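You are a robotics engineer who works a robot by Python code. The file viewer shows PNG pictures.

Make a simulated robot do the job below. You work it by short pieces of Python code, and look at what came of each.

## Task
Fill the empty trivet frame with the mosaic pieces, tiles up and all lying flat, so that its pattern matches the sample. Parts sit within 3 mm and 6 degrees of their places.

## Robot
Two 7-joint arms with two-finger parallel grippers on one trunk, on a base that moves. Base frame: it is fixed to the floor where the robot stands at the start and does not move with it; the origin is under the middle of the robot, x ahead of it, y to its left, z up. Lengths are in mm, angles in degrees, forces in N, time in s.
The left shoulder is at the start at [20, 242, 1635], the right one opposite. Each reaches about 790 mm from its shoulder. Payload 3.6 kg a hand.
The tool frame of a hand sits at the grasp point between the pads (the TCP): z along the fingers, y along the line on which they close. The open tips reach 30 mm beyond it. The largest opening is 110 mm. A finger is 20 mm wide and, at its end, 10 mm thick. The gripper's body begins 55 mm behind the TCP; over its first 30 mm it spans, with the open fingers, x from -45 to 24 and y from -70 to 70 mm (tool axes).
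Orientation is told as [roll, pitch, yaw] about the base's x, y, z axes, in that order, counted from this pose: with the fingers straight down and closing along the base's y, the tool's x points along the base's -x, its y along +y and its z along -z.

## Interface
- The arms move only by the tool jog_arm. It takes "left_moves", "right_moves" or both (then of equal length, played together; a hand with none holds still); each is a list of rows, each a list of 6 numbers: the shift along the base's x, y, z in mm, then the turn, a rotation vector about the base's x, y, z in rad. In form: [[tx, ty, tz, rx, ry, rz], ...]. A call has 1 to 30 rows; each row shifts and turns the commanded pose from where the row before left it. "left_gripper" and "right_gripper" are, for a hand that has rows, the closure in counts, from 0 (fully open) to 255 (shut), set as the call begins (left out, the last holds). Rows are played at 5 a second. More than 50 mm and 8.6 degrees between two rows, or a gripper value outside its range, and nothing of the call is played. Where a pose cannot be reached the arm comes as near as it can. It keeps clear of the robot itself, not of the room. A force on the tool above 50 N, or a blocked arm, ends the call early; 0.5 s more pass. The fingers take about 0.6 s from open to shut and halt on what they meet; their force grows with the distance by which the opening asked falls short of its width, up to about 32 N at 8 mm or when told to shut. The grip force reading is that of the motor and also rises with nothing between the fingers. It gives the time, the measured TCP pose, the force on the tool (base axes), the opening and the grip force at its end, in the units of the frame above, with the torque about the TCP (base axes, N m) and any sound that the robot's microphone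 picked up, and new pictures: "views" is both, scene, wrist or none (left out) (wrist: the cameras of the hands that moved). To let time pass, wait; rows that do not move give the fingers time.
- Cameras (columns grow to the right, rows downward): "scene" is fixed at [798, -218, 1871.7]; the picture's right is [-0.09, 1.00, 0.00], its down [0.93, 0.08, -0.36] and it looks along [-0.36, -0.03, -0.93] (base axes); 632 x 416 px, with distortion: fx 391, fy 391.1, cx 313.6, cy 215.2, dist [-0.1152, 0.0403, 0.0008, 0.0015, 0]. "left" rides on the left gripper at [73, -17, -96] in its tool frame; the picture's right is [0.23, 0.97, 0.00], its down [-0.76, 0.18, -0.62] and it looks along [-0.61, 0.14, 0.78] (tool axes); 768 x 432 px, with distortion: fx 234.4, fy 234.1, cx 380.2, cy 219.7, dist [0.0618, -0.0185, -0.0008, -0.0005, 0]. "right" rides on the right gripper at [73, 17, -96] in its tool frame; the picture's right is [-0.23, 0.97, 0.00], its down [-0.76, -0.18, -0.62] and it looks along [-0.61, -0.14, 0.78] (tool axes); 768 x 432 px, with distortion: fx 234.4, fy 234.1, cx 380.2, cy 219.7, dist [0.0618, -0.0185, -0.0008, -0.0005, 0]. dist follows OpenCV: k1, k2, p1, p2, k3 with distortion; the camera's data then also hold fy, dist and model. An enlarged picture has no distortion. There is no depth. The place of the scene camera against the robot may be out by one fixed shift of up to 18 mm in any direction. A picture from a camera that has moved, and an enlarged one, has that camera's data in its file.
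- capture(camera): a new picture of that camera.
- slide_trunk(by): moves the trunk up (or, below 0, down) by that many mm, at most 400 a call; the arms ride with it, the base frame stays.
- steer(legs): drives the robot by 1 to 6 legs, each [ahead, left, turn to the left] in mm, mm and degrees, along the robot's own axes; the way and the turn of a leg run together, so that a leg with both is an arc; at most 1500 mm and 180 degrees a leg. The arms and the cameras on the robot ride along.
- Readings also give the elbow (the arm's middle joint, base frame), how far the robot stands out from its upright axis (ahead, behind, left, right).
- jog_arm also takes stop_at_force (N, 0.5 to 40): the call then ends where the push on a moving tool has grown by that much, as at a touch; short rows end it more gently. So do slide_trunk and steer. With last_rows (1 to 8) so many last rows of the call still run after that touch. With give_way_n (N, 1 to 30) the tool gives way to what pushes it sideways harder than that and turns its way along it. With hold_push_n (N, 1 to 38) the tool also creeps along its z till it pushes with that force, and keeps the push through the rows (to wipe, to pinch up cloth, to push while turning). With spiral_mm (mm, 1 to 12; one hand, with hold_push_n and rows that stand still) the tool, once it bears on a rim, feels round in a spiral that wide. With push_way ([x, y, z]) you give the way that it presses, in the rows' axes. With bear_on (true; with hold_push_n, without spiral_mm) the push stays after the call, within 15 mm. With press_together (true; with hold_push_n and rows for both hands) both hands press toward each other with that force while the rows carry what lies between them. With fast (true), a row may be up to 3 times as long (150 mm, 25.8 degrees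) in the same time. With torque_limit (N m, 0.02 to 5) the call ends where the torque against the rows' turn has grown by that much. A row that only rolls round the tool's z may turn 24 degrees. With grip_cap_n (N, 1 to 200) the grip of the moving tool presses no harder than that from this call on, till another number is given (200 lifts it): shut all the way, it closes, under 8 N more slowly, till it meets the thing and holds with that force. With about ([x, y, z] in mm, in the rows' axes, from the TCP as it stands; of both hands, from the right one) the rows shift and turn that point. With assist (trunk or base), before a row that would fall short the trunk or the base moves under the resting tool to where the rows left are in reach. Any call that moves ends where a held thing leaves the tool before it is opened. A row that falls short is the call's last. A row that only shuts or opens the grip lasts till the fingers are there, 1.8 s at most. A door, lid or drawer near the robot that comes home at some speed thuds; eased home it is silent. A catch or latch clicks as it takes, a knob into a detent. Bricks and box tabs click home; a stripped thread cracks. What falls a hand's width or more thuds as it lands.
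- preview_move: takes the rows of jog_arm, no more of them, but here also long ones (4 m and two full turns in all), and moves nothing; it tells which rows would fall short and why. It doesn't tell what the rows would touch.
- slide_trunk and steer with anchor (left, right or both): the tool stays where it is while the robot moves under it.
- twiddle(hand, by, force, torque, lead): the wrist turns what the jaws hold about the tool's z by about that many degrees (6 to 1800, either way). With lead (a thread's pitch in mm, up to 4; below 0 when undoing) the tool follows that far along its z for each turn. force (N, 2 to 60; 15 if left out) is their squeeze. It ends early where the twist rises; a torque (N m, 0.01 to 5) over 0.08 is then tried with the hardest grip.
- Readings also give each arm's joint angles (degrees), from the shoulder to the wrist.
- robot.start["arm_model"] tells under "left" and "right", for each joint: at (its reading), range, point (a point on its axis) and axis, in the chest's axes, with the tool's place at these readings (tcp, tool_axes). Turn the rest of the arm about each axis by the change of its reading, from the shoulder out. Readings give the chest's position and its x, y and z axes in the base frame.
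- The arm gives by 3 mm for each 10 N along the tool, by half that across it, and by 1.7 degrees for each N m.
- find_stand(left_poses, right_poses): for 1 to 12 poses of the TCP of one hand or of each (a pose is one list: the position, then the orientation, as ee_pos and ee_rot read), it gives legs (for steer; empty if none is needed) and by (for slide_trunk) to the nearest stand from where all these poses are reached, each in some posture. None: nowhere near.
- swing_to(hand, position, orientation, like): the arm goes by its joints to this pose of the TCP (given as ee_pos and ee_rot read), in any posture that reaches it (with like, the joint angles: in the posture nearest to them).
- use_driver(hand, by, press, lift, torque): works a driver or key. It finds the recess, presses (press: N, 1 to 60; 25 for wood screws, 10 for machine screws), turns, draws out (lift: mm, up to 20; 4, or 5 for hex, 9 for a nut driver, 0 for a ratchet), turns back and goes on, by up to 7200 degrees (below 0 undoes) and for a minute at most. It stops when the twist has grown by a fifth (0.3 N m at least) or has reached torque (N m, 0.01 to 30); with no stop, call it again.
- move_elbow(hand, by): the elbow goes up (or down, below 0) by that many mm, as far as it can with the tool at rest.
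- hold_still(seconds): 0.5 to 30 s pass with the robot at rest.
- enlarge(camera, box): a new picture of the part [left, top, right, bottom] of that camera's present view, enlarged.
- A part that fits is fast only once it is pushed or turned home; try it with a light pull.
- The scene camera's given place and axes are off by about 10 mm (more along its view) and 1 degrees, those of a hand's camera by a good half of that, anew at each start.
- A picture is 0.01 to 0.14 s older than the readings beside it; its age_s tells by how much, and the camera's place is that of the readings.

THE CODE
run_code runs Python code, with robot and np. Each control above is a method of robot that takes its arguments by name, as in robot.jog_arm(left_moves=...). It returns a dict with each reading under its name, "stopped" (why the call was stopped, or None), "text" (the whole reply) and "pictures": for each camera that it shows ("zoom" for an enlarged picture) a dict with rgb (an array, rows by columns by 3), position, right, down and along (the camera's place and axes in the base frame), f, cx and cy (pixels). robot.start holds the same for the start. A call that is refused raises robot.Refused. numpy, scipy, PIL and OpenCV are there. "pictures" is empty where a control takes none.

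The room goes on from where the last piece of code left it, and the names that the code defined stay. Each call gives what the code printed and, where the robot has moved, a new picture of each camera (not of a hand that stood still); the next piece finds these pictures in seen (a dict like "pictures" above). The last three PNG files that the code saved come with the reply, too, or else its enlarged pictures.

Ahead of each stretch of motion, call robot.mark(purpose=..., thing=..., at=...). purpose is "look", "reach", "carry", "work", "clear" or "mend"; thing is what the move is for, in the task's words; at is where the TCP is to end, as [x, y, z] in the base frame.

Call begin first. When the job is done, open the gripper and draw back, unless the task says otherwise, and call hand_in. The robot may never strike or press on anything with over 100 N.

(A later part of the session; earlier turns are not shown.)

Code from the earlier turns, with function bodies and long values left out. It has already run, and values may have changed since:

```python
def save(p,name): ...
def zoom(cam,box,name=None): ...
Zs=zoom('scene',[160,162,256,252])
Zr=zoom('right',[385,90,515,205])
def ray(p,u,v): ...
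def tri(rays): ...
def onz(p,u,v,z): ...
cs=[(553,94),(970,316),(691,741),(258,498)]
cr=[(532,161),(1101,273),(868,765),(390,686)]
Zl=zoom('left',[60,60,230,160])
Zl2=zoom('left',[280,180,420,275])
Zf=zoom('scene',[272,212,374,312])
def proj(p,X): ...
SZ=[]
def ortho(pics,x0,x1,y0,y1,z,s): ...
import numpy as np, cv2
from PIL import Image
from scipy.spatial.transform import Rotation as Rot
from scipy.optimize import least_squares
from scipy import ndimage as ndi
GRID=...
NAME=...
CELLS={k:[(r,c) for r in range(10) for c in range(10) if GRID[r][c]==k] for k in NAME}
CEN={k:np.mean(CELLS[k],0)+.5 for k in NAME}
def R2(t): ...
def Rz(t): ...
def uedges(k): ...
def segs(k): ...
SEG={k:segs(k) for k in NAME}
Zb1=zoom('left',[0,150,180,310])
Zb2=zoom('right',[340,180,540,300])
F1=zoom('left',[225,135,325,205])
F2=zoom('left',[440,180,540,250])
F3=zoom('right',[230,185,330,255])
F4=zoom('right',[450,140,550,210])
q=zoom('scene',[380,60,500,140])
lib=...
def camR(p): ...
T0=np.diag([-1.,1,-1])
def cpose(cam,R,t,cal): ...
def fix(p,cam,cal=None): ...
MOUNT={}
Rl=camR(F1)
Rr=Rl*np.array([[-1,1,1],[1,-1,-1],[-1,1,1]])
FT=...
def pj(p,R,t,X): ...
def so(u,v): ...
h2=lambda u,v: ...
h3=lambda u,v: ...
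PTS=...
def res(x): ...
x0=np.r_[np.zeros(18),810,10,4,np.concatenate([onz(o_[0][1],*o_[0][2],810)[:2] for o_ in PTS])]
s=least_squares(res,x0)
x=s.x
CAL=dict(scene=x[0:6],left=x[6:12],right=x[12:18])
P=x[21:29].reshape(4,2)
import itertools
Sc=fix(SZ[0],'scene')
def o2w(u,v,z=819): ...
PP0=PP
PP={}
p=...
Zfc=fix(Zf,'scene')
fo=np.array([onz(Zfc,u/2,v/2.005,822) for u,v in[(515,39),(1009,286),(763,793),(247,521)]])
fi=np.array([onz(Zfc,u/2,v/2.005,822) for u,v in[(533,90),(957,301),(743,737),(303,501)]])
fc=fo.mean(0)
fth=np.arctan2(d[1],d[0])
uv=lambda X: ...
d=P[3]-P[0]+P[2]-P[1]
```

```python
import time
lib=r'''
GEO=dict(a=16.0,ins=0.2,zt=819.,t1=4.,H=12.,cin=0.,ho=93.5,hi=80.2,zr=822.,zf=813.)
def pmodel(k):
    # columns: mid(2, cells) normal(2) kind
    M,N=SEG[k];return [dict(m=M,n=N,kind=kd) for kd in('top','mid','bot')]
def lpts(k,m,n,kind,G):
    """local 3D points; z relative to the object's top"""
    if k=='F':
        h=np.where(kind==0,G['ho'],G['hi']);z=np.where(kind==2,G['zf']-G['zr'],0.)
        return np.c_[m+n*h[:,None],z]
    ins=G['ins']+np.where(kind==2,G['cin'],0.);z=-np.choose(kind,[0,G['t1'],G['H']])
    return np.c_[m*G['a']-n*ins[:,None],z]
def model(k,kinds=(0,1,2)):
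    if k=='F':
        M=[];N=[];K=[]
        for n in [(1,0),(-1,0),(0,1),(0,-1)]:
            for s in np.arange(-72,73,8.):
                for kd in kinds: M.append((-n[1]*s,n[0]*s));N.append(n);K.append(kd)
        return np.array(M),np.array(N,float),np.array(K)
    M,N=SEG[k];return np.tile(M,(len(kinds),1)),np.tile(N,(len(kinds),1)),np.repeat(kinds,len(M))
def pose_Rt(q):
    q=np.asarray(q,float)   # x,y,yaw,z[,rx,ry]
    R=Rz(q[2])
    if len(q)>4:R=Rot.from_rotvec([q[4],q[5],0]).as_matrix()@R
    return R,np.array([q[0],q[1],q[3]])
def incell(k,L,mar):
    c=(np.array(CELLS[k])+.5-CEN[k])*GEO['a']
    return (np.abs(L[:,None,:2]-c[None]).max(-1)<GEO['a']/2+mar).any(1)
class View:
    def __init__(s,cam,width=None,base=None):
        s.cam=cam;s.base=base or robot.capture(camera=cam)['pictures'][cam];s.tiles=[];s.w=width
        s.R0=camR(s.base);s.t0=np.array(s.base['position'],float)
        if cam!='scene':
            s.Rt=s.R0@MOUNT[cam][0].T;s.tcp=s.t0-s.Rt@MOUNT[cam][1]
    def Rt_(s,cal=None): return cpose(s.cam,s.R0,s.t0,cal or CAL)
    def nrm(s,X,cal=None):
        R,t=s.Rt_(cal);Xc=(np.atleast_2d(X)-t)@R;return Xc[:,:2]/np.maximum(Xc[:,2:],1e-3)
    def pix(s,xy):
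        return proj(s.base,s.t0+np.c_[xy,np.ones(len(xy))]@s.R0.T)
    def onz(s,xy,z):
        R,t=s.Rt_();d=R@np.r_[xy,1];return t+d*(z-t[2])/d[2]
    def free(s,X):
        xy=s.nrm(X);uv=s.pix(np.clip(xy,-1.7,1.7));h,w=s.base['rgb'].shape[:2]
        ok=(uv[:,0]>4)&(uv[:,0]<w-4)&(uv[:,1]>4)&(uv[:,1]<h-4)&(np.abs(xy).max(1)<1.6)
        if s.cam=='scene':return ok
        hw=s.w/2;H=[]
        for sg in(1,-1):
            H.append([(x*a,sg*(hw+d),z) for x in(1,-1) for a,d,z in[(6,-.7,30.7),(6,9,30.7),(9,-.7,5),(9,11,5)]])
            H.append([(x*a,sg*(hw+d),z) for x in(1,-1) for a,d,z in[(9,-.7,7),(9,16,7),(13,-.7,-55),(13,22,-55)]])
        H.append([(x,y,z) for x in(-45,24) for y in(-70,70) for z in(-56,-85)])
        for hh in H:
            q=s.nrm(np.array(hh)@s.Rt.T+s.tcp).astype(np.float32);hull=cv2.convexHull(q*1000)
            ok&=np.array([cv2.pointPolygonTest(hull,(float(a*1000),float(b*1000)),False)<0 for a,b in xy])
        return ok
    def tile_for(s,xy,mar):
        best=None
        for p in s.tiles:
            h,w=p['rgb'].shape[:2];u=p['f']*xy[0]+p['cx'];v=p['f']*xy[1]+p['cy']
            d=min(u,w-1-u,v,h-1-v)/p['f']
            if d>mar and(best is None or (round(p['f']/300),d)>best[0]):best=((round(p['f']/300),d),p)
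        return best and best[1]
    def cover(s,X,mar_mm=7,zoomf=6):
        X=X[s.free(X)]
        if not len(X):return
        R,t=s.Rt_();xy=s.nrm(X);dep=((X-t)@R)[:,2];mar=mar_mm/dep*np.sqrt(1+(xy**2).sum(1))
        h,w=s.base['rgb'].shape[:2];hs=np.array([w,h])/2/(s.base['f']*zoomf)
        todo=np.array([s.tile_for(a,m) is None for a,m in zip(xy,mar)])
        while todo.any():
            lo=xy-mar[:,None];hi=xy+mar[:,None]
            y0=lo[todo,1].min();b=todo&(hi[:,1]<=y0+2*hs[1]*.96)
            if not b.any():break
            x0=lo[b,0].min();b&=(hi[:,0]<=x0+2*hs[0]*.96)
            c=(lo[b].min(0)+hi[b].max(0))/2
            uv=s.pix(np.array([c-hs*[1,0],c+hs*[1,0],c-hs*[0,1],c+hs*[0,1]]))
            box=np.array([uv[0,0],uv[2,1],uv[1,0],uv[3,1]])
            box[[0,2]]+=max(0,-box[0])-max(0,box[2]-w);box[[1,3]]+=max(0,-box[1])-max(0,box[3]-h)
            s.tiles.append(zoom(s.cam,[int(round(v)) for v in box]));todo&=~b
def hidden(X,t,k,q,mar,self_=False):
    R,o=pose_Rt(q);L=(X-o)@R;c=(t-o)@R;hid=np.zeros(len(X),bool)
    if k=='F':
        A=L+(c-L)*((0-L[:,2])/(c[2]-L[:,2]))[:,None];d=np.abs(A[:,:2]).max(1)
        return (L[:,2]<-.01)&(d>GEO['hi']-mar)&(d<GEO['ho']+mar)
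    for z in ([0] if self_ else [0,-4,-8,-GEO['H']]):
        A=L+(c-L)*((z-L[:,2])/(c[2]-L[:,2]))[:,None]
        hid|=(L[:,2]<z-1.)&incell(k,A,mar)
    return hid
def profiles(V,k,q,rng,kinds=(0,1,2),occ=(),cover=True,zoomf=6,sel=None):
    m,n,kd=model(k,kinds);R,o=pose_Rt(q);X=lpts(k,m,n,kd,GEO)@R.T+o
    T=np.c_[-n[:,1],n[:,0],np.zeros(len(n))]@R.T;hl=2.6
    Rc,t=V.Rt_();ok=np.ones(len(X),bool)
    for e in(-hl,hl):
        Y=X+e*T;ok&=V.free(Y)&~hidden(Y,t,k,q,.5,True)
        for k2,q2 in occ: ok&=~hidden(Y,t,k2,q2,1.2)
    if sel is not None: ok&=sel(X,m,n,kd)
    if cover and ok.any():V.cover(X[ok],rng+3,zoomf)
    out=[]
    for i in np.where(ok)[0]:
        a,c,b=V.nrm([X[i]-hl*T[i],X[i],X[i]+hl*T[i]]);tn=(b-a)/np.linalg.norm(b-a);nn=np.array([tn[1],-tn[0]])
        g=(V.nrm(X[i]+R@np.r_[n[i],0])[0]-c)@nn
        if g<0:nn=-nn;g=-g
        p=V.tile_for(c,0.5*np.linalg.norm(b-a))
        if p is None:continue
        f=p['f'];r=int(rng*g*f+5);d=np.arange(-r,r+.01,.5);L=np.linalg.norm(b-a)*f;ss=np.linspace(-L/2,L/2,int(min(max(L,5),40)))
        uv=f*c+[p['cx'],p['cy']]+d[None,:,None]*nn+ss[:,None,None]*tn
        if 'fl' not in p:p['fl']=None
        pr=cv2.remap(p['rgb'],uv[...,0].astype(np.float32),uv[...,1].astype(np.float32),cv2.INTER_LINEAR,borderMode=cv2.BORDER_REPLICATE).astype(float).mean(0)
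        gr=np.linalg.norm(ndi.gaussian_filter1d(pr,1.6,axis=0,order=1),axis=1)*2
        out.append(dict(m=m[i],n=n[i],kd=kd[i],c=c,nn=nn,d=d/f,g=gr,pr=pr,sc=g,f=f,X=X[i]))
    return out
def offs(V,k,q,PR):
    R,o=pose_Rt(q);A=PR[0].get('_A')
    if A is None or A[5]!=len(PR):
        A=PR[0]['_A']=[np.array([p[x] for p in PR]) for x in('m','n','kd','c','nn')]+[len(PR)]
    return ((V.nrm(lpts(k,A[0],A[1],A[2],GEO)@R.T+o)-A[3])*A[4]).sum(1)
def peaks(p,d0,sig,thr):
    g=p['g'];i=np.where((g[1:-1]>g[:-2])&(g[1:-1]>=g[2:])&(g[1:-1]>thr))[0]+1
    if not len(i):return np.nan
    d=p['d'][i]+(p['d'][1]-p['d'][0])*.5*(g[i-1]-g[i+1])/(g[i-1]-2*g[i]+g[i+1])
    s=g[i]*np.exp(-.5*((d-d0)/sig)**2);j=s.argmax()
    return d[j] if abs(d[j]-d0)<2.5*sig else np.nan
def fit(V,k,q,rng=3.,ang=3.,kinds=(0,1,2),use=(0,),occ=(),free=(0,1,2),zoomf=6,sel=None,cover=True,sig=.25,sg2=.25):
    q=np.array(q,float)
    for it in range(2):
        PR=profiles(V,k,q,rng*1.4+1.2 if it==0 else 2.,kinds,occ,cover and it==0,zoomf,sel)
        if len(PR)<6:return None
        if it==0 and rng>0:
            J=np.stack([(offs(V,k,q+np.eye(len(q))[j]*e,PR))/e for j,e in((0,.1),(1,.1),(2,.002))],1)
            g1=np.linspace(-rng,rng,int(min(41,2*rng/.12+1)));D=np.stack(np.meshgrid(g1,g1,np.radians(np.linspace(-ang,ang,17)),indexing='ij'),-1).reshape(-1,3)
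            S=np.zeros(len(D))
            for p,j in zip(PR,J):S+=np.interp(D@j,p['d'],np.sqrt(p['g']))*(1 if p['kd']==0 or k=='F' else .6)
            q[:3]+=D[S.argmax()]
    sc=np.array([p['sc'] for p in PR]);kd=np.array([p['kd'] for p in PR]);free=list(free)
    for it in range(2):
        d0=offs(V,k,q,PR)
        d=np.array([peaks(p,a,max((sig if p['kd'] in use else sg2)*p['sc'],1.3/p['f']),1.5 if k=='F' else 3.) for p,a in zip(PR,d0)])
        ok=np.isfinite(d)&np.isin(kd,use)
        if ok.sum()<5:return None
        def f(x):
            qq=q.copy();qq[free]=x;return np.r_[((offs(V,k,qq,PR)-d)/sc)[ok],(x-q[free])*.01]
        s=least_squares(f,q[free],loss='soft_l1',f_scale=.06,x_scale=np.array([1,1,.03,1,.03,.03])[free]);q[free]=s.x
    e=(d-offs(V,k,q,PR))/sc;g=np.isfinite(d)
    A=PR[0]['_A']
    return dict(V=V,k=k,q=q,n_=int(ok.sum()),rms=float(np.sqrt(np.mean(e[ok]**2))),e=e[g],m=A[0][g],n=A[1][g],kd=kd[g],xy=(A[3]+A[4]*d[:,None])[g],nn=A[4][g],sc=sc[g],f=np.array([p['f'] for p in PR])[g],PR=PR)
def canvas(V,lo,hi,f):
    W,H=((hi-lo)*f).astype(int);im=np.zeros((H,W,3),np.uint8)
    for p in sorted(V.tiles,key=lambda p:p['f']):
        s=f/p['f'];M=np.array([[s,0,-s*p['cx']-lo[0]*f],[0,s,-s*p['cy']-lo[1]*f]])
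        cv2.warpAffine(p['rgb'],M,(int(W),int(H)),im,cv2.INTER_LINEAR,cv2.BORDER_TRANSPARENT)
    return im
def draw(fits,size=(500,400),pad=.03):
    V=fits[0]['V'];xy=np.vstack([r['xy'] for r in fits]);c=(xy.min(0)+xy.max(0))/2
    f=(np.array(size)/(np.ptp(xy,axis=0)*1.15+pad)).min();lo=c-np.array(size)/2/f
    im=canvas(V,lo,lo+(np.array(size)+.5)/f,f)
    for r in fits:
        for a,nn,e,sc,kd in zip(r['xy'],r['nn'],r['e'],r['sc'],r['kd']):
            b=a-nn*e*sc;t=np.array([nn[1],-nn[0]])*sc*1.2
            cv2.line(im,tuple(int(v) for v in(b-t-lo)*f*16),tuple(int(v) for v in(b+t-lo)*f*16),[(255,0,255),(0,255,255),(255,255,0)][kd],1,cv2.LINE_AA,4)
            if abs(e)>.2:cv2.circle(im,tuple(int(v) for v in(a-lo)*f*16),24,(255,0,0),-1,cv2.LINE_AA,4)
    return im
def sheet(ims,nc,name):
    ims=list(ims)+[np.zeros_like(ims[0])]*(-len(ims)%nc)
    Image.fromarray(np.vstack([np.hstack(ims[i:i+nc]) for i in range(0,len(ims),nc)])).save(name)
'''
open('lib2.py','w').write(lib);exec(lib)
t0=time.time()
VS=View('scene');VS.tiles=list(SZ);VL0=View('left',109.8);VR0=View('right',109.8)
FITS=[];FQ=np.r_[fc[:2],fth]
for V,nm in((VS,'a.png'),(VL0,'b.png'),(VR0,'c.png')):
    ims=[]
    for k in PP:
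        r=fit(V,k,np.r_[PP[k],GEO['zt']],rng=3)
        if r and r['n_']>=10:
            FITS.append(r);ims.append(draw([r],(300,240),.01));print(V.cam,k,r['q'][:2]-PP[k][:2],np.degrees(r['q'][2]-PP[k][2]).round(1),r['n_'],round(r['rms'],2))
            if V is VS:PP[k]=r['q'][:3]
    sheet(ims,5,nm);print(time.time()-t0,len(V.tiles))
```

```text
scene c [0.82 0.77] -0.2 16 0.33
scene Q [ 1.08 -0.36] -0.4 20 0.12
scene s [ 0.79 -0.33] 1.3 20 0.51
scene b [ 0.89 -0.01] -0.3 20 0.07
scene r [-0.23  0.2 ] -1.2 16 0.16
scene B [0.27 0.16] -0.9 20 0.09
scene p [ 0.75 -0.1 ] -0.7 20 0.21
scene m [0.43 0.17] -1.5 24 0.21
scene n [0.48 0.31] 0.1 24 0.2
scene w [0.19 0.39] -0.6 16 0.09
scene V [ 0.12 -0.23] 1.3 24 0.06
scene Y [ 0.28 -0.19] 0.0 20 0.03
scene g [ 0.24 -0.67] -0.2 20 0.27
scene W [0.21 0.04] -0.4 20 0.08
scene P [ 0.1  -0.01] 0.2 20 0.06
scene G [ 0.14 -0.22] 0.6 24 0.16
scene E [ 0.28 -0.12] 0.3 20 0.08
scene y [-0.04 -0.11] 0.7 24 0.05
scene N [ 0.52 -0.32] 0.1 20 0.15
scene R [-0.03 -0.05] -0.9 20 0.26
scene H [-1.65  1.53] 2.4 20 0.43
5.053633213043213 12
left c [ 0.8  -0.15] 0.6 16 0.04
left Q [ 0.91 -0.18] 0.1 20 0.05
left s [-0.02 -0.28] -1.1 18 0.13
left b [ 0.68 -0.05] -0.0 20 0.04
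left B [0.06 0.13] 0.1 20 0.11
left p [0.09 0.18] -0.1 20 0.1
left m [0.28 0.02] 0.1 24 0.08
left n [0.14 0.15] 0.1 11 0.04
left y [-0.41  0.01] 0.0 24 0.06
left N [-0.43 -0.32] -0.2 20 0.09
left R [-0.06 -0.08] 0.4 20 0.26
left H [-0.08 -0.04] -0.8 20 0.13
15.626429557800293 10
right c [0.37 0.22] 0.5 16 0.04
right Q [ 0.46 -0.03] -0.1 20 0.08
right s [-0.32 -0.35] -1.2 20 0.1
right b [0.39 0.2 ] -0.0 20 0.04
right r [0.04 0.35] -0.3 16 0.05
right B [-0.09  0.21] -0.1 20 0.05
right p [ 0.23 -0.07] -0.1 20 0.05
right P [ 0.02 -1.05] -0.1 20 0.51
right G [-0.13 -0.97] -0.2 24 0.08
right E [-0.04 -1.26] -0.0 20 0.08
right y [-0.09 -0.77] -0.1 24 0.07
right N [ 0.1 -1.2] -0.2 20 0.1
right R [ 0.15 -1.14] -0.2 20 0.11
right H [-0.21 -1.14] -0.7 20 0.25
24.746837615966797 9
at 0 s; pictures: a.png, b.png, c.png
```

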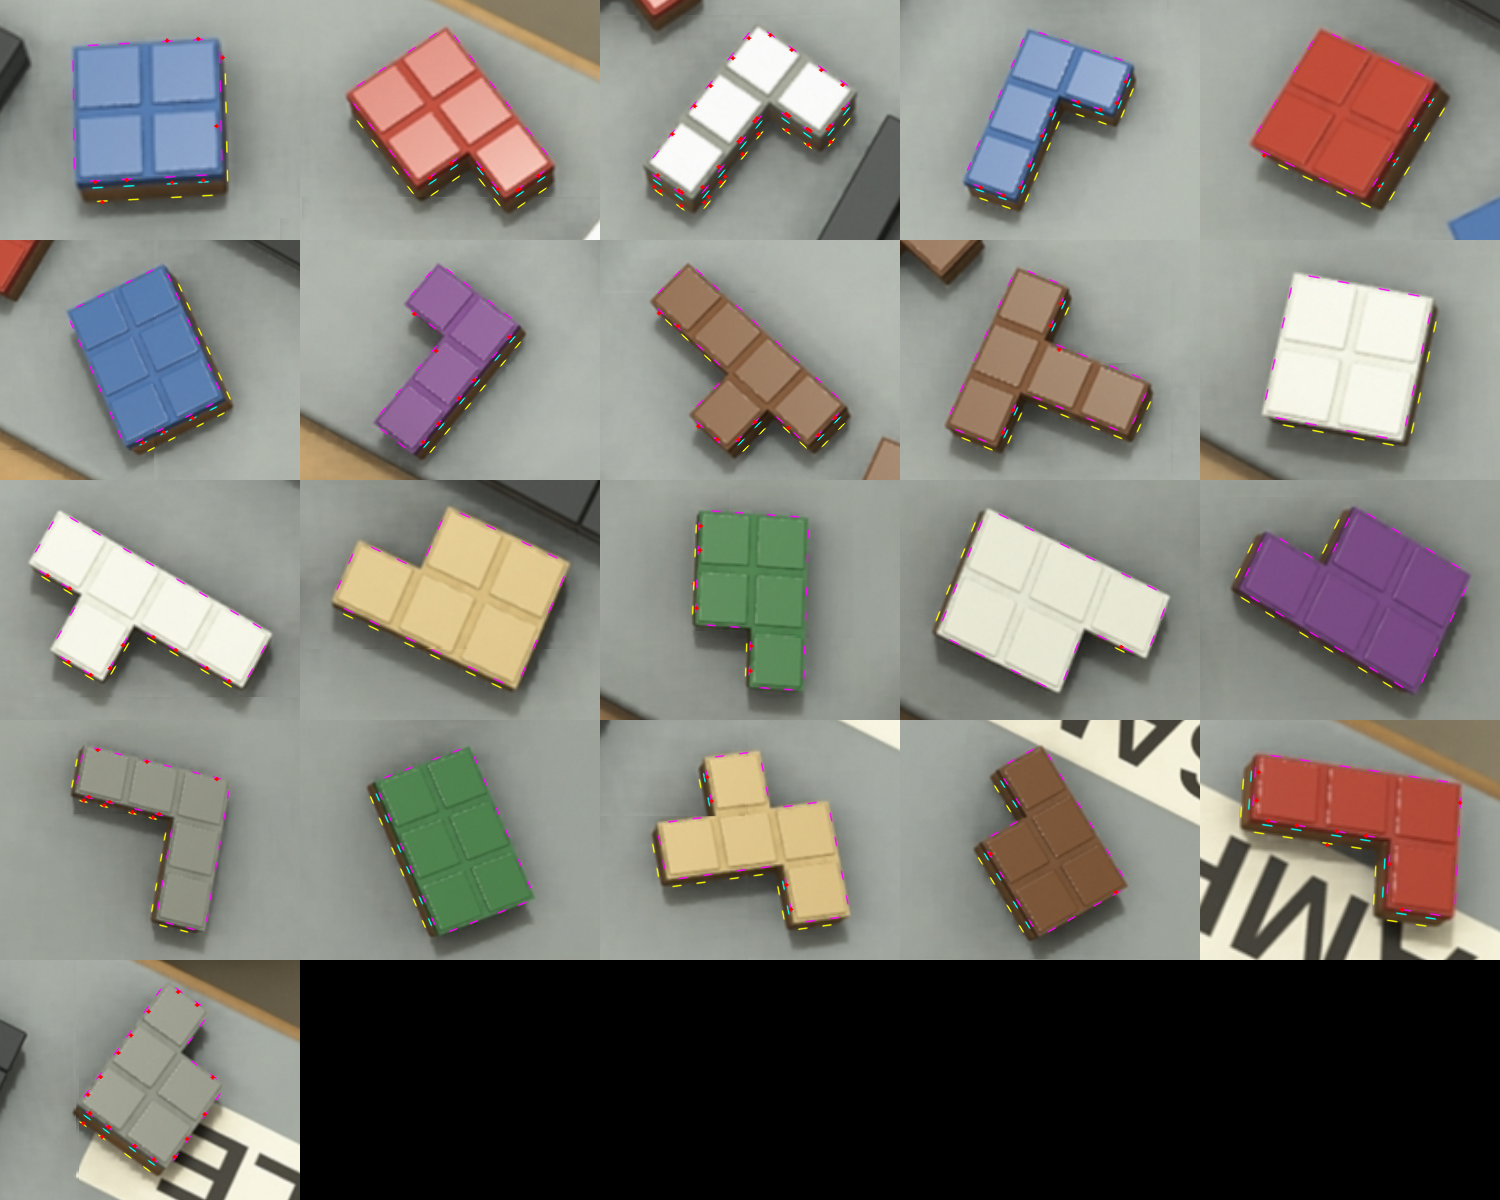

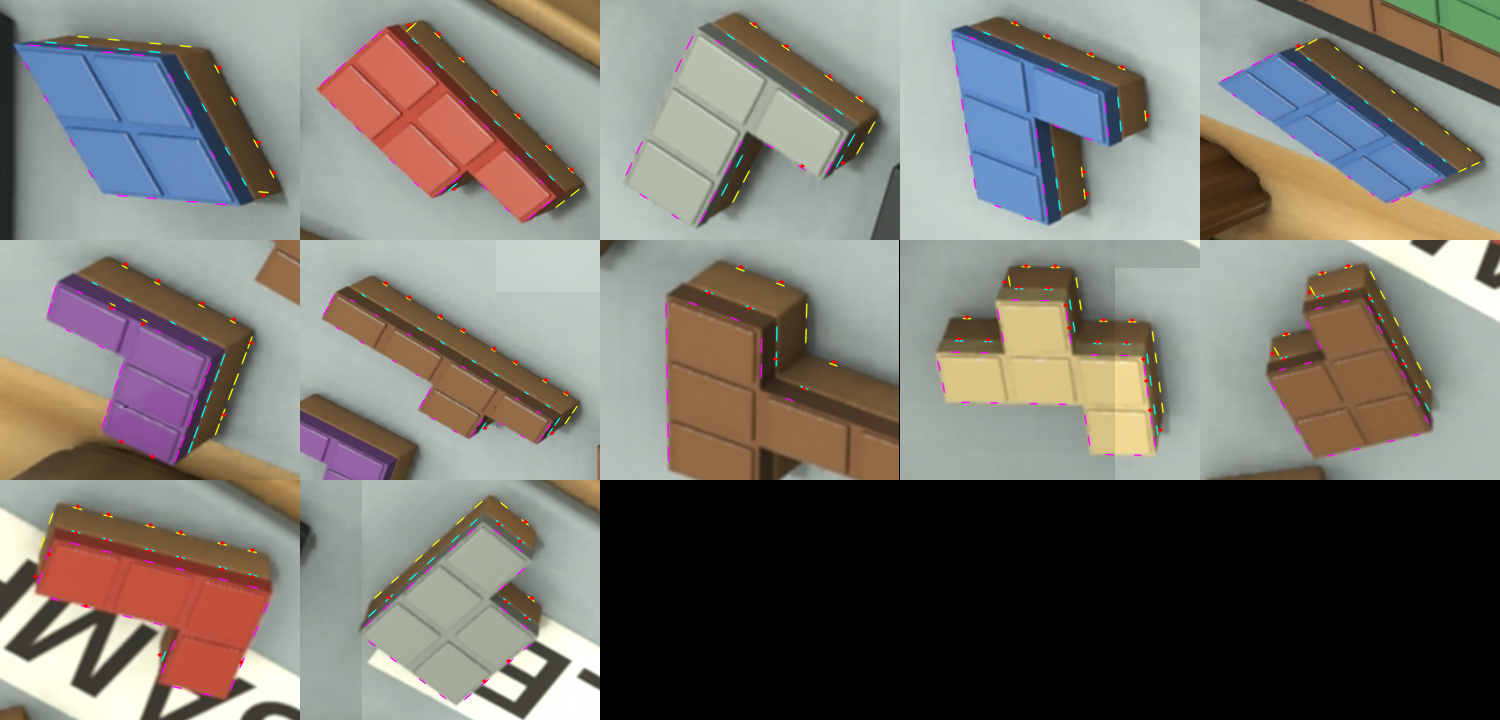

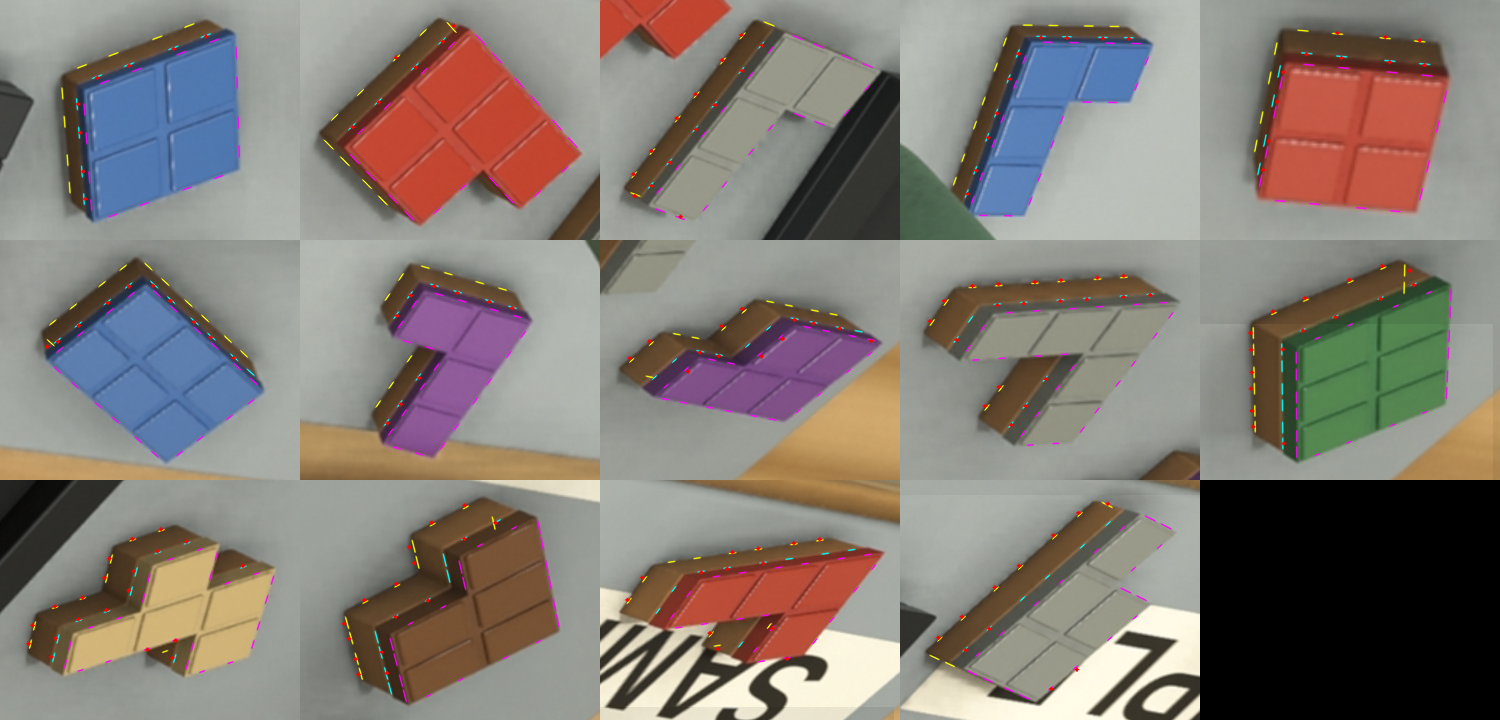

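```python
robot.mark(purpose='reach',thing='mosaic pieces',at=[470,-190,1114])
r=robot.steer(legs=[[218.6,-44.0,-22.95]]);print(r['text'])
LAST=r
```

```text
t: 3.9
left_ee_pos: [474.7, -186.4, 1111.9]
left_ee_rot: [0.0, 0.0, -22.5]
left_ft_force: [0.0, -0.5, -0.8]
left_moment: [0.01, 0.0, 0.0]
left_gripper_width: 109.8
left_finger_force: 0.1
left_joint angles: [9.0, 0.1, -48.0, 84.5, 42.4, -110.2, 83.3]
left_elbow: [375.0, 84.0, 1331.1]
right_ee_pos: [184.3, -773.3, 1234.7]
right_ee_rot: [0.0, 0.0, -22.5]
right_ft_force: [-0.4, 0.0, 0.0]
right_moment: [0.01, 0.03, -0.01]
right_gripper_width: 109.9
right_finger_force: 0.0
right_joint angles: [-9.2, 43.6, 34.7, 77.7, 80.5, -117.8, 6.2]
right_elbow: [36.4, -523.8, 1420.2]
trunk travel left (down, up): [-748.0, 15.0]
robot x, y, heading: [208.7, -80.5, -22.6]
stands out: [338.0, 308.0, 307.0, 715.0]
chest position: [208.5, -86.0, 1634.4]
chest axes: [[0.9246, -0.3811, -0.0004], [0.3811, 0.9245, 0.0005], [0.0002, -0.0006, 1.0]]
at 4 s; pictures: scene, right, left
```

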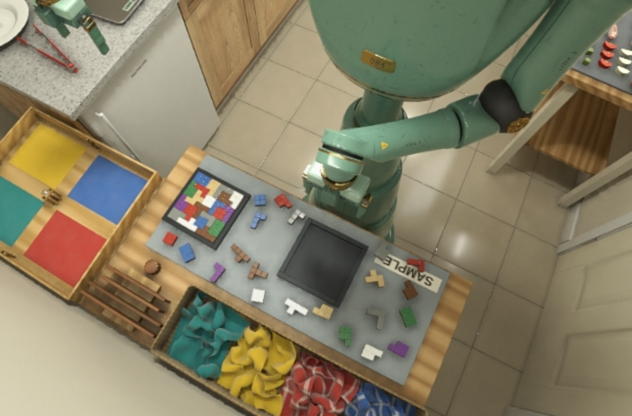

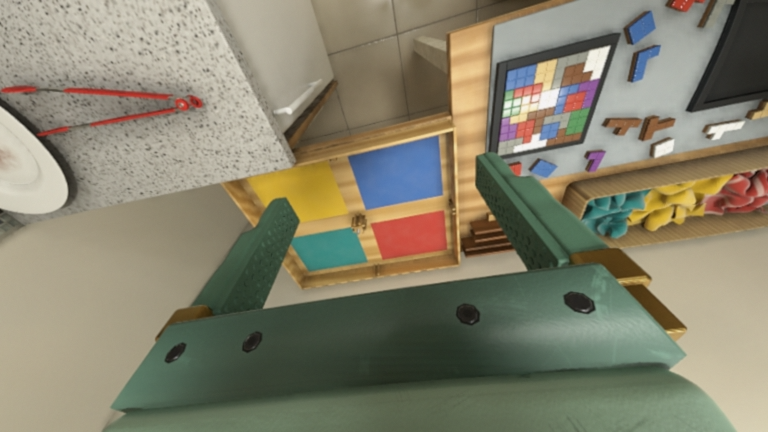

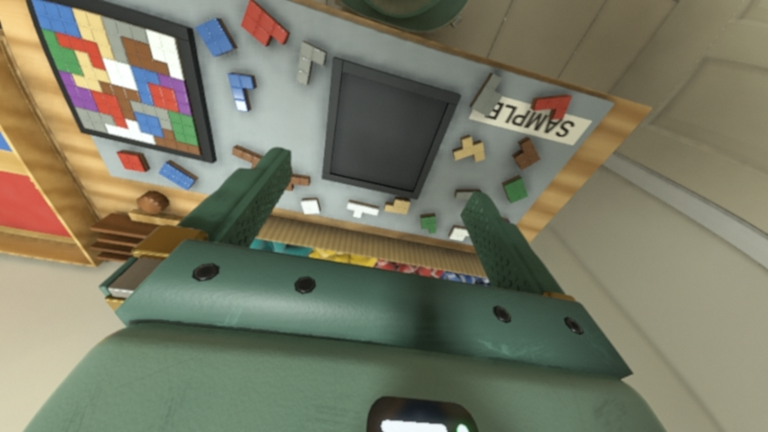

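```python
VL1=View('left',109.8);VR1=View('right',109.8)
print(VL1.tcp,VR1.tcp,VL0.tcp,VR0.tcp)
for V,nm in((VL1,'a.png'),(VR1,'b.png')):
    ims=[]
    for k in PP:
        r=fit(V,k,np.r_[PP[k],GEO['zt']],rng=7)
        if r and r['n_']>=10:
            FITS.append(r);ims.append(draw([r],(300,240),.01));print(V.cam,k,r['q'][:2]-PP[k][:2],np.degrees(r['q'][2]-PP[k][2]).round(1),r['n_'],round(r['rms'],2))
    sheet(ims,5,nm)
ZF1=zoom('left',[315,50,470,205]);Image.fromarray(ZF1['rgb']).resize((1536,870),Image.LANCZOS).save('c.png')
```

```text
[ 475.09 -186.4  1112.32] [ 184.03 -773.1  1236.86] [ 285.6    8.6 1112.7] [ 238.01 -644.34 1235.52]
left c [-0.59  0.24] 0.5 16 0.03
left Q [-0.45  0.14] -0.2 18 0.05
left s [-1.23 -0.02] -1.1 20 0.08
left b [-0.63  0.18] -0.1 20 0.04
left r [-1.49  0.46] -0.2 16 0.06
left B [-1.49  0.37] -0.0 20 0.05
left m [-0.95  0.1 ] -0.1 11 0.04
left n [-0.93 -0.06] -0.3 14 0.04
left w [-1.51 -0.04] 0.0 16 0.03
left V [-1.46 -0.3 ] 0.0 24 0.02
left Y [-1.43 -0.44] -0.2 20 0.07
left g [-1.53 -0.78] -0.3 20 0.22
left W [-1.85 -1.07] -0.2 15 0.07
left E [-0.81 -0.82] -0.3 20 0.16
left y [-0.71 -0.17] -0.2 24 0.05
left N [-0.53 -0.49] -0.4 20 0.2
left R [-0.23 -0.07] -0.1 20 0.1
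left H [-0.6  -0.09] -1.0 20 0.09
right c [ 1.62 -0.53] 0.5 16 0.05
right s [ 0.65 -1.1 ] -1.0 11 0.12
right b [ 1.58 -0.7 ] -0.1 20 0.07
right B [ 1.7  -0.54] -0.1 14 0.07
right p [ 1.79 -0.97] -0.0 20 0.05
right m [ 1.82 -0.91] -0.1 24 0.05
right n [ 1.76 -1.02] -0.1 24 0.07
right w [ 1.38 -1.16] -0.0 16 0.08
right V [ 1.27 -1.34] 0.1 24 0.06
at 4 s; pictures: a.png, b.png, c.png
```

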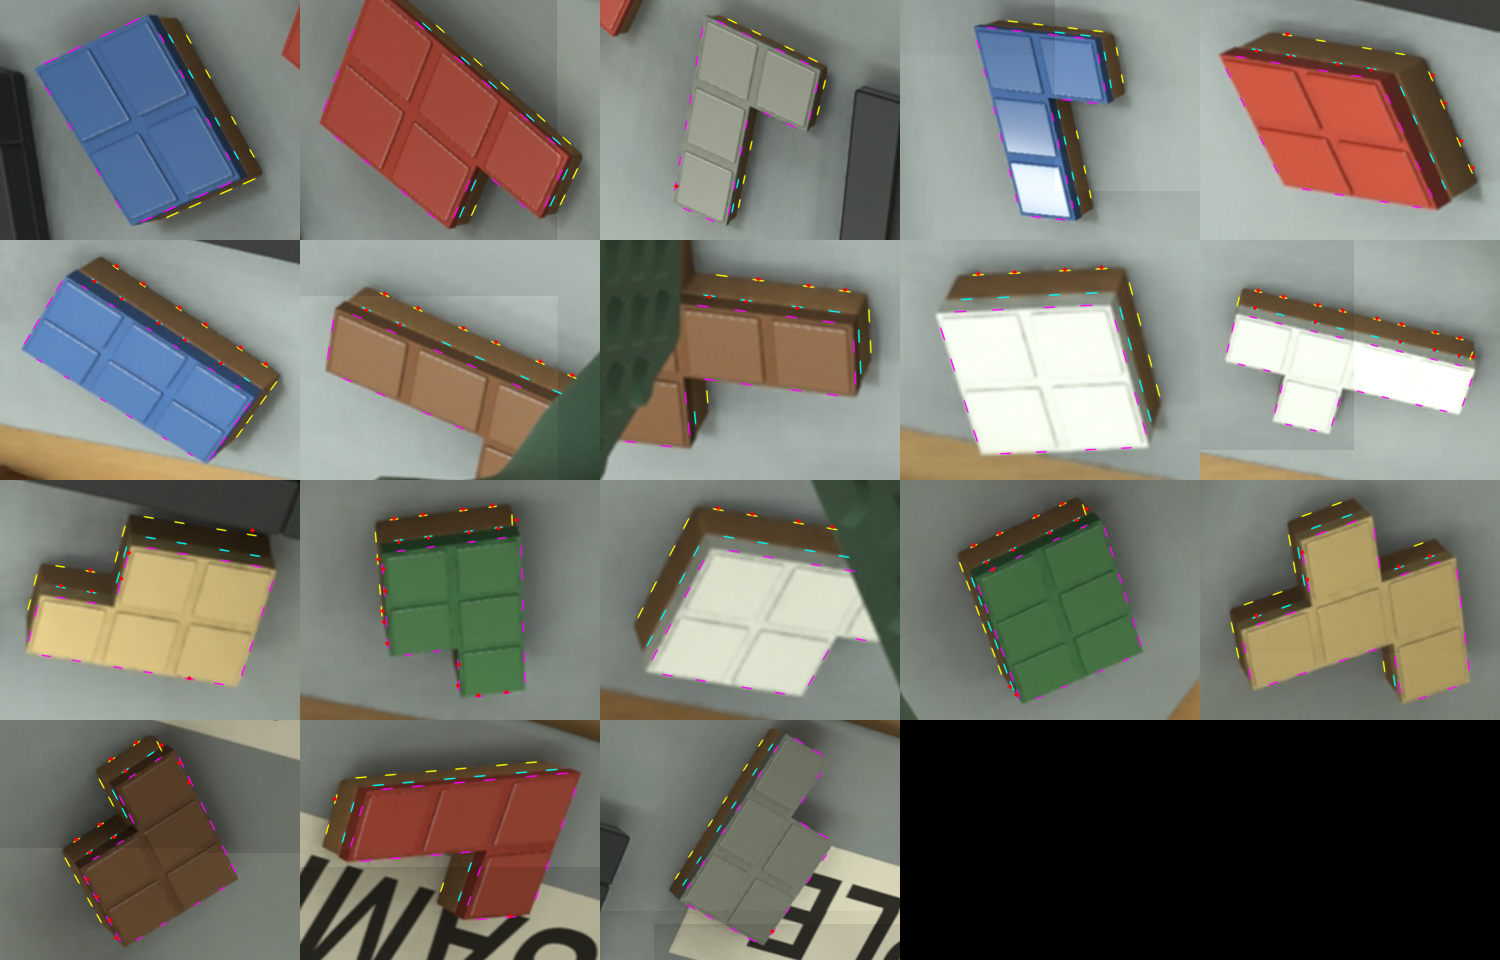

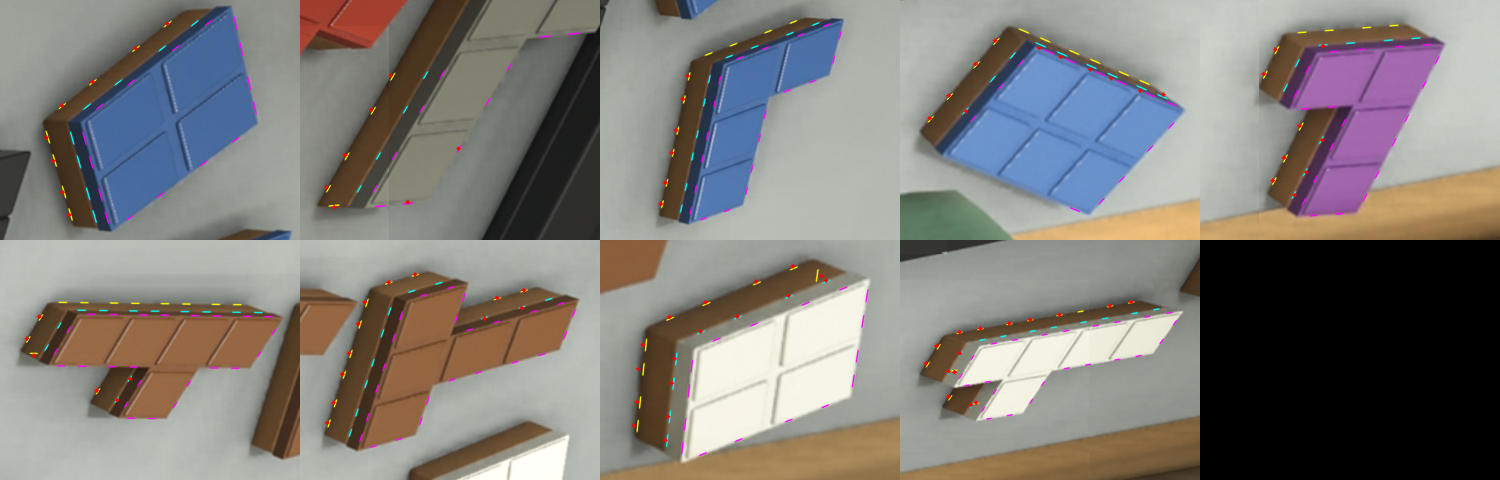

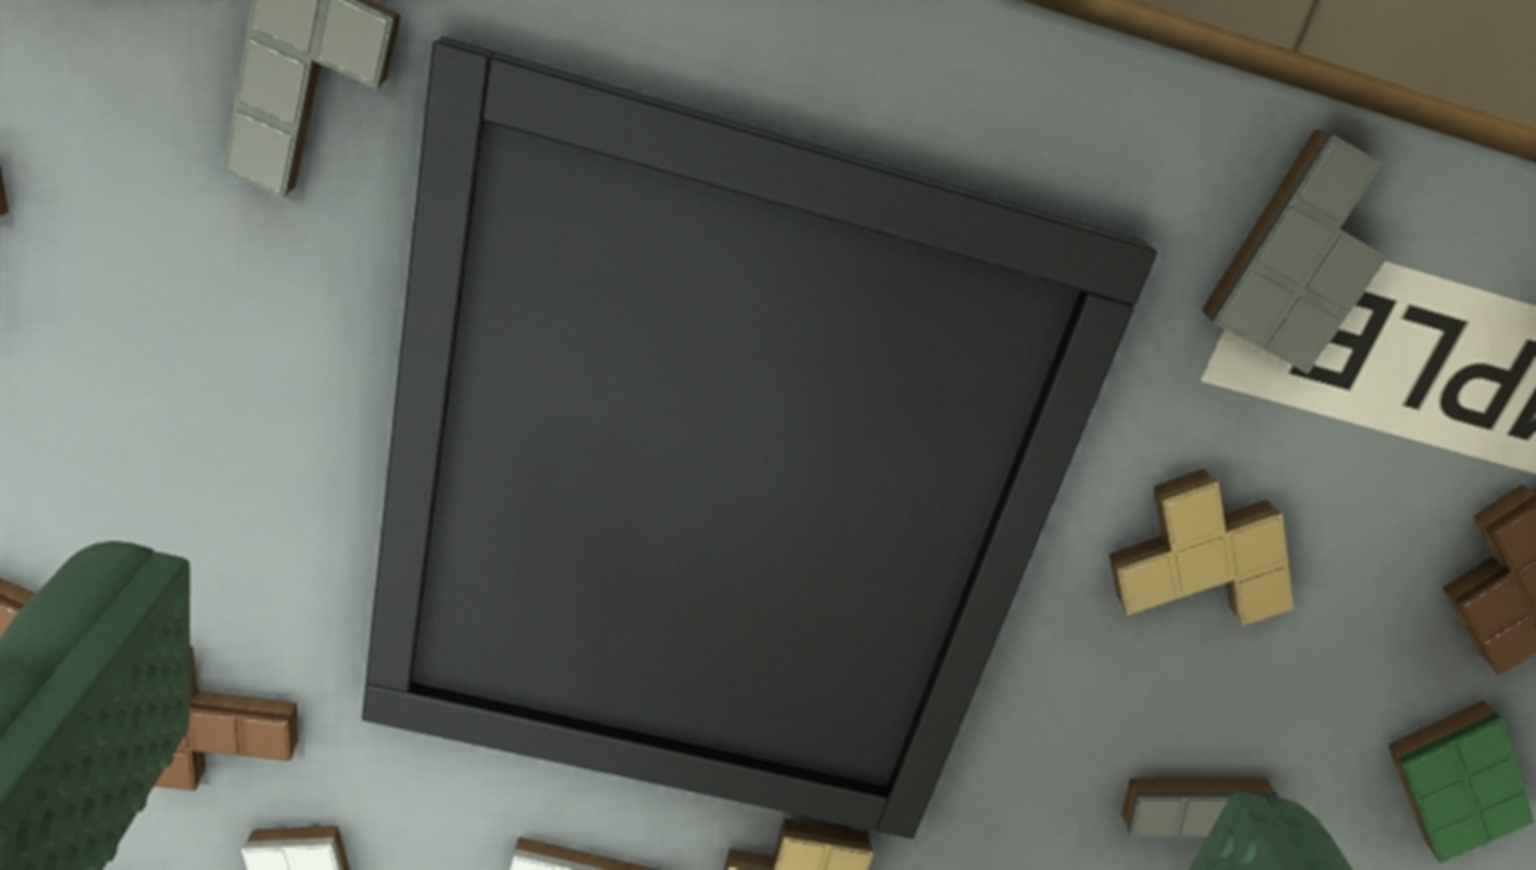

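```python
lib=r'''
from scipy.sparse import lil_matrix
GK=['a','ins','zt','t1','H','cin','ho','hi','zr','zf']
def BA(fits,gk=GK,verbose=True,extra=None):
    global CAL
    objs=sorted({r.get('id',r['k']) for r in fits});views=[]
    for r in fits:
        if r['V'] not in views and r['V'].cam!='scene':views.append(r['V'])
    q0={}
    for r in fits:q0[r.get('id',r['k'])]=r['q'][:3]
    x0=np.r_[CAL['scene'],CAL['left'],CAL['right'],[GEO[k] for k in gk],5.2,np.concatenate([q0[k] for k in objs]),np.concatenate([getattr(V,'dv',np.zeros(6)) for V in views])]
    io=19+len(gk);iv=io+3*len(objs)
    def un(x):
        G=dict(GEO);G.update(zip(gk,x[18:18+len(gk)]));return dict(scene=x[0:6],left=x[6:12],right=x[12:18]),G
    def prior(x):
        cal,G=un(x);r=[]
        for c,s in(('scene',1),('left',.55),('right',.55)): r+=list(cal[c][:3]/(.014*s))+list(cal[c][3:]/(9*s))
        for c,p,sg,uv in FT:
            R,t=cpose(c,*MOUNT[c],cal);r+=list((pj(p,R,t,[sg[0]*x[io-1],sg[1]*p.get('hw',54.9),30])[0]-uv)/2)
        r+=list((x[iv:].reshape(-1,6)/np.array([.0005]*3+[.7]*3)).ravel())+[G['cin']/1.,(G['a']-16)/.5]
        return np.array(r)
    def one(x,r):
        cal,G=un(x);V=r['V'];j=io+3*objs.index(r.get('id',r['k']))
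        z=G['zr'] if r['k']=='F' else (G['zf']+G['H'] if r.get('placed') else G['zt'])
        R,o=pose_Rt(np.r_[x[j:j+3],z]);X=lpts(r['k'],r['m'],r['n'],r['kd'],G)@R.T+o
        Rc,t=V.Rt_(cal)
        if V.cam!='scene':
            dv=x[iv+6*views.index(V):][:6];Rc=Rot.from_rotvec(dv[:3]).as_matrix()@Rc;t=t+dv[3:]
        Xc=(X-t)@Rc;e=((Xc[:,:2]/Xc[:,2:]-r['xy'])*r['nn']).sum(1)*np.minimum(r['f'],1400 if V.cam!='scene' else 2300)
        return e/np.where((r['kd']==0)|(r['k']=='F'),.6,1.5)
    x=x0.copy();eps=1e-5
    for it in range(8):
        p0=prior(x);Jp=np.zeros((len(p0),len(x)))
        for j in list(range(io))+list(range(iv,len(x))):
            xx=x.copy();xx[j]+=eps;Jp[:,j]=(prior(xx)-p0)/eps
        Hh=Jp.T@Jp+1e-4*np.eye(len(x));g=Jp.T@p0;E=[]
        for r in fits:
            V=r['V'];c=['scene','left','right'].index(V.cam)*6;j=io+3*objs.index(r.get('id',r['k']))
            idx=list(range(c,c+6))+list(range(18,io-1))+[j,j+1,j+2]+(list(range(iv+6*views.index(V),iv+6*views.index(V)+6)) if V.cam!='scene' else [])
            e=one(x,r);J=np.zeros((len(e),len(idx)))
            for a,j in enumerate(idx):
                xx=x.copy();xx[j]+=eps;J[:,a]=(one(xx,r)-e)/eps
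            w=1/(1+(e/(1.0 if it>2 else 10/(1+it)**2))**2);Hh[np.ix_(idx,idx)]+=J.T@(J*w[:,None]);g[idx]+=J.T@(w*e);E.append(e)
        x-=np.linalg.solve(Hh,g)
    sd=np.sqrt(np.diag(np.linalg.inv(Hh)));CAL,G=un(x);GEO.update(G)
    for i,V in enumerate(views):V.dv=x[iv+6*i:][:6]
    if verbose:
        for i,c in enumerate(CAL):print(c,np.degrees(CAL[c][:3]),CAL[c][3:],'sd',np.degrees(sd[6*i:6*i+3]),sd[6*i+3:6*i+6])
        print({k:(round(float(GEO[k]),3),round(float(sd[18+i]),3)) for i,k in enumerate(gk)},'tip hw',x[io-1].round(2),'med',np.median(np.abs(np.concatenate(E))).round(2))
        print('finger res',p0[18:18+2*len(FT)])
        for V in views[-10:]:print(V.cam,np.degrees(V.dv[:3]),V.dv[3:])
    return {k:x[io+3*i:io+3*i+3] for i,k in enumerate(objs)}
'''
open('lib3.py','w').write(lib);exec(lib)
O=BA(FITS,GK[:6]);PP.update(O)
a=fix(ZF1,'left');b=fix(Zf,'scene')
for u,v in zip([(434,42),(1155,253),(913,836),(363,720),(483,121),(1084,293),(887,797),(409,690),(880,783),(415,682)],[(515,39),(1009,286),(763,793),(247,521),(533,90),(957,301),(743,737),(303,501)]):
    print(tri([ray(a,*h3(*u)),ray(b,v[0]/2,v[1]/2.005)]))
```

```text
scene [-1.43  0.96  0.31] [ 1.51 -2.42 10.9 ] sd [0.05 0.04 0.05] [0.89 1.08 0.97]
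left [ 0.05 -0.08 -0.39] [-1.9   1.17  1.34] sd [0.03 0.04 0.04] [0.14 0.13 0.24]
right [-0.25 -0.3   0.51] [ 1.34 -3.9   6.35] sd [0.03 0.04 0.04] [0.13 0.12 0.23]
{'a': (16.044, 0.022), 'ins': (0.259, 0.013), 'zt': (819.369, 0.641), 't1': (3.893, 0.044), 'H': (12.714, 0.073), 'cin': (0.114, 0.038)} tip hw 9.38 med 0.2
finger res [ 0.3   0.64 -0.17  0.2  -0.54 -0.89  0.2   0.01  0.08  1.18 -0.22 -0.59  0.21 -1.09 -0.01  0.51]
left [-0.02  0.01 -0.03] [-0.73  0.16  0.24]
right [-0.02 -0.02  0.01] [ 0.87 -0.56  0.43]
left [ 0.02 -0.01  0.03] [0.13 0.1  0.37]
right [ 0.02  0.01 -0.01] [-0.23  0.29 -0.99]
(array([ 422.2 , -245.4 ,  819.73]), [np.float64(0.24847926656364666), np.float64(0.24847926656360775)])
(array([495.61, -73.03, 818.49]), [np.float64(0.23230914351601598), np.float64(0.23230914351604648)])
(array([ 667.95, -145.89,  817.52]), [np.float64(0.12517446617740577), np.float64(0.12517446617744965)])
(array([ 594.99, -318.71,  818.96]), [np.float64(0.14376257485492025), np.float64(0.14376257485498725)])
(array([ 439.83, -237.91,  819.13]), [np.float64(0.3916677034109597), np.float64(0.39166770341102)])
(array([502.35, -90.69, 818.7 ]), [np.float64(0.6359311967220753), np.float64(0.6359311967220854)])
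(array([ 650.98, -153.42,  817.4 ]), [np.float64(0.29812976413889586), np.float64(0.29812976413883097)])
(array([ 587.  , -301.12,  818.75]), [np.float64(0.016910805015836302), np.float64(0.01691080501581969)])
at 4 s; pictures: none, as the robot has not moved
```

```python
src=open('lib2.py').read().replace("[(6,-.7,30.7),(6,9,30.7),(9,-.7,5),(9,11,5)]","[(10.5,-.7,30.7),(10.5,11,30.7),(10.5,-.7,5),(10.5,11,5)]").replace("[(9,-.7,7),(9,16,7),(13,-.7,-55),(13,22,-55)]","[(10.5,-.7,9),(10.5,17,9),(11.5,-.7,-55),(11.5,19,-55)]")
open('lib2.py','w').write(src)
_g={**globals()};import textwrap
i=src.index("    def free(s,X):");j=src.index("    def tile_for");exec(textwrap.dedent(src[i:j]));View.free=free
GEO.update(zr=818.8,zf=811.,ho=93.7,hi=80.3)
for it in range(2):
    FF=[]
    for V in(VS,VL0,VR0,VL1,VR1):
        r=fit(V,'F',np.r_[FQ,GEO['zr']],rng=3,ang=.8,use=(0,1),sg2=.8 if it==0 else .3,occ=[(k,np.r_[PP[k],GEO['zt']]) for k in 'sY']);FF.append(r)
        print(V.cam,r['q'][:2],np.degrees(r['q'][2]).round(2),r['n_'],round(r['rms'],2),[np.median(r['e'][r['kd']==i]).round(2) for i in range(3)])
    O=BA(FITS+FF);FQ=O.pop('F');PP.update(O)
Image.fromarray(draw([FF[3]],(1400,1200))).save('a.png');Image.fromarray(draw([FF[0]],(1000,1000),.01)).save('b.png')
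print(FQ[:2],np.degrees(FQ[2]))
```

```text
scene [ 544.45 -195.96] -22.93 152 0.33 [np.float64(0.22), np.float64(0.4), np.float64(-0.17)]
left [ 547.37 -195.38] -23.03 60 0.27 [np.float64(-0.06), np.float64(0.12), np.float64(0.88)]
right [ 544.02 -194.5 ] -22.92 82 0.63 [np.float64(0.01), np.float64(0.15), np.float64(0.0)]
left [ 545.56 -195.54] -22.98 152 0.31 [np.float64(0.16), np.float64(0.23), np.float64(0.3)]
right [ 547.37 -194.92] -22.93 65 0.05 [np.float64(0.03), np.float64(-0.02), np.float64(-0.41)]
scene [-1.41  0.92  0.33] [ 2.39 -1.62 10.39] sd [0.05 0.04 0.05] [0.87 1.02 0.96]
left [ 0.01 -0.07 -0.39] [-1.94  1.05  1.34] sd [0.03 0.04 0.04] [0.13 0.12 0.24]
right [-0.26 -0.3   0.52] [ 1.33 -3.91  6.35] sd [0.03 0.04 0.04] [0.13 0.12 0.23]
{'a': (16.052, 0.022), 'ins': (0.261, 0.013), 'zt': (819.318, 0.64), 't1': (3.893, 0.044), 'H': (12.697, 0.073), 'cin': (0.102, 0.038), 'ho': (93.992, 0.109), 'hi': (80.629, 0.094), 'zr': (819.887, 0.642), 'zf': (811.562, 0.651)} tip hw 9.39 med 0.26
finger res [ 0.28  0.66 -0.18  0.22 -0.51 -0.88  0.2  -0.02  0.09  1.23 -0.2  -0.55  0.19 -1.15 -0.03  0.45]
left [-0.02  0.01 -0.02] [-0.72  0.1   0.15]
right [-0.02 -0.03  0.01] [ 0.92 -0.45  0.38]
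left [ 0.02 -0.02  0.02] [0.07 0.16 0.39]
right [ 0.03  0.01 -0.01] [-0.24  0.18 -0.86]
scene [ 545.15 -195.79] -22.93 152 0.11 [np.float64(-0.15), np.float64(-0.01), np.float64(-0.45)]
left [ 546.31 -195.17] -22.91 59 0.21 [np.float64(-0.05), np.float64(0.14), np.float64(-0.35)]
right [ 543.96 -195.4 ] -23.07 80 0.46 [np.float64(-0.04), np.float64(0.1), np.float64(0.16)]
left [ 545.01 -195.92] -22.96 152 0.18 [np.float64(0.05), np.float64(0.22), np.float64(-0.01)]
right [ 546.44 -195.4 ] -22.93 65 0.06 [np.float64(0.03), np.float64(-0.03), np.float64(-0.01)]
scene [-1.29  0.99  0.3 ] [0.88 0.41 9.99] sd [0.05 0.04 0.05] [0.85 1.02 0.96]
left [ 0.04 -0.06 -0.39] [-1.95  1.15  1.34] sd [0.03 0.04 0.04] [0.13 0.12 0.24]
right [-0.26 -0.29  0.51] [ 1.33 -3.93  6.35] sd [0.03 0.04 0.04] [0.13 0.12 0.23]
{'a': (16.05, 0.022), 'ins': (0.262, 0.013), 'zt': (819.288, 0.64), 't1': (3.895, 0.044), 'H': (12.723, 0.073), 'cin': (0.119, 0.038), 'ho': (94.089, 0.108), 'hi': (80.828, 0.094), 'zr': (820.022, 0.641), 'zf': (811.494, 0.651)} tip hw 9.39 med 0.24
finger res [ 0.32  0.62 -0.16  0.19 -0.55 -0.88  0.17  0.01  0.07  1.19 -0.23 -0.59  0.22 -1.08 -0.01  0.51]
left [-0.02  0.   -0.02] [-0.8   0.12  0.26]
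right [-0.02 -0.02  0.01] [ 0.85 -0.55  0.4 ]
left [ 0.02 -0.01  0.02] [0.23 0.11 0.42]
right [ 0.02  0.   -0.01] [-0.26  0.31 -1.02]
[ 545.17 -195.63] -22.933615300879744
at 4 s; pictures: a.png, b.png
```

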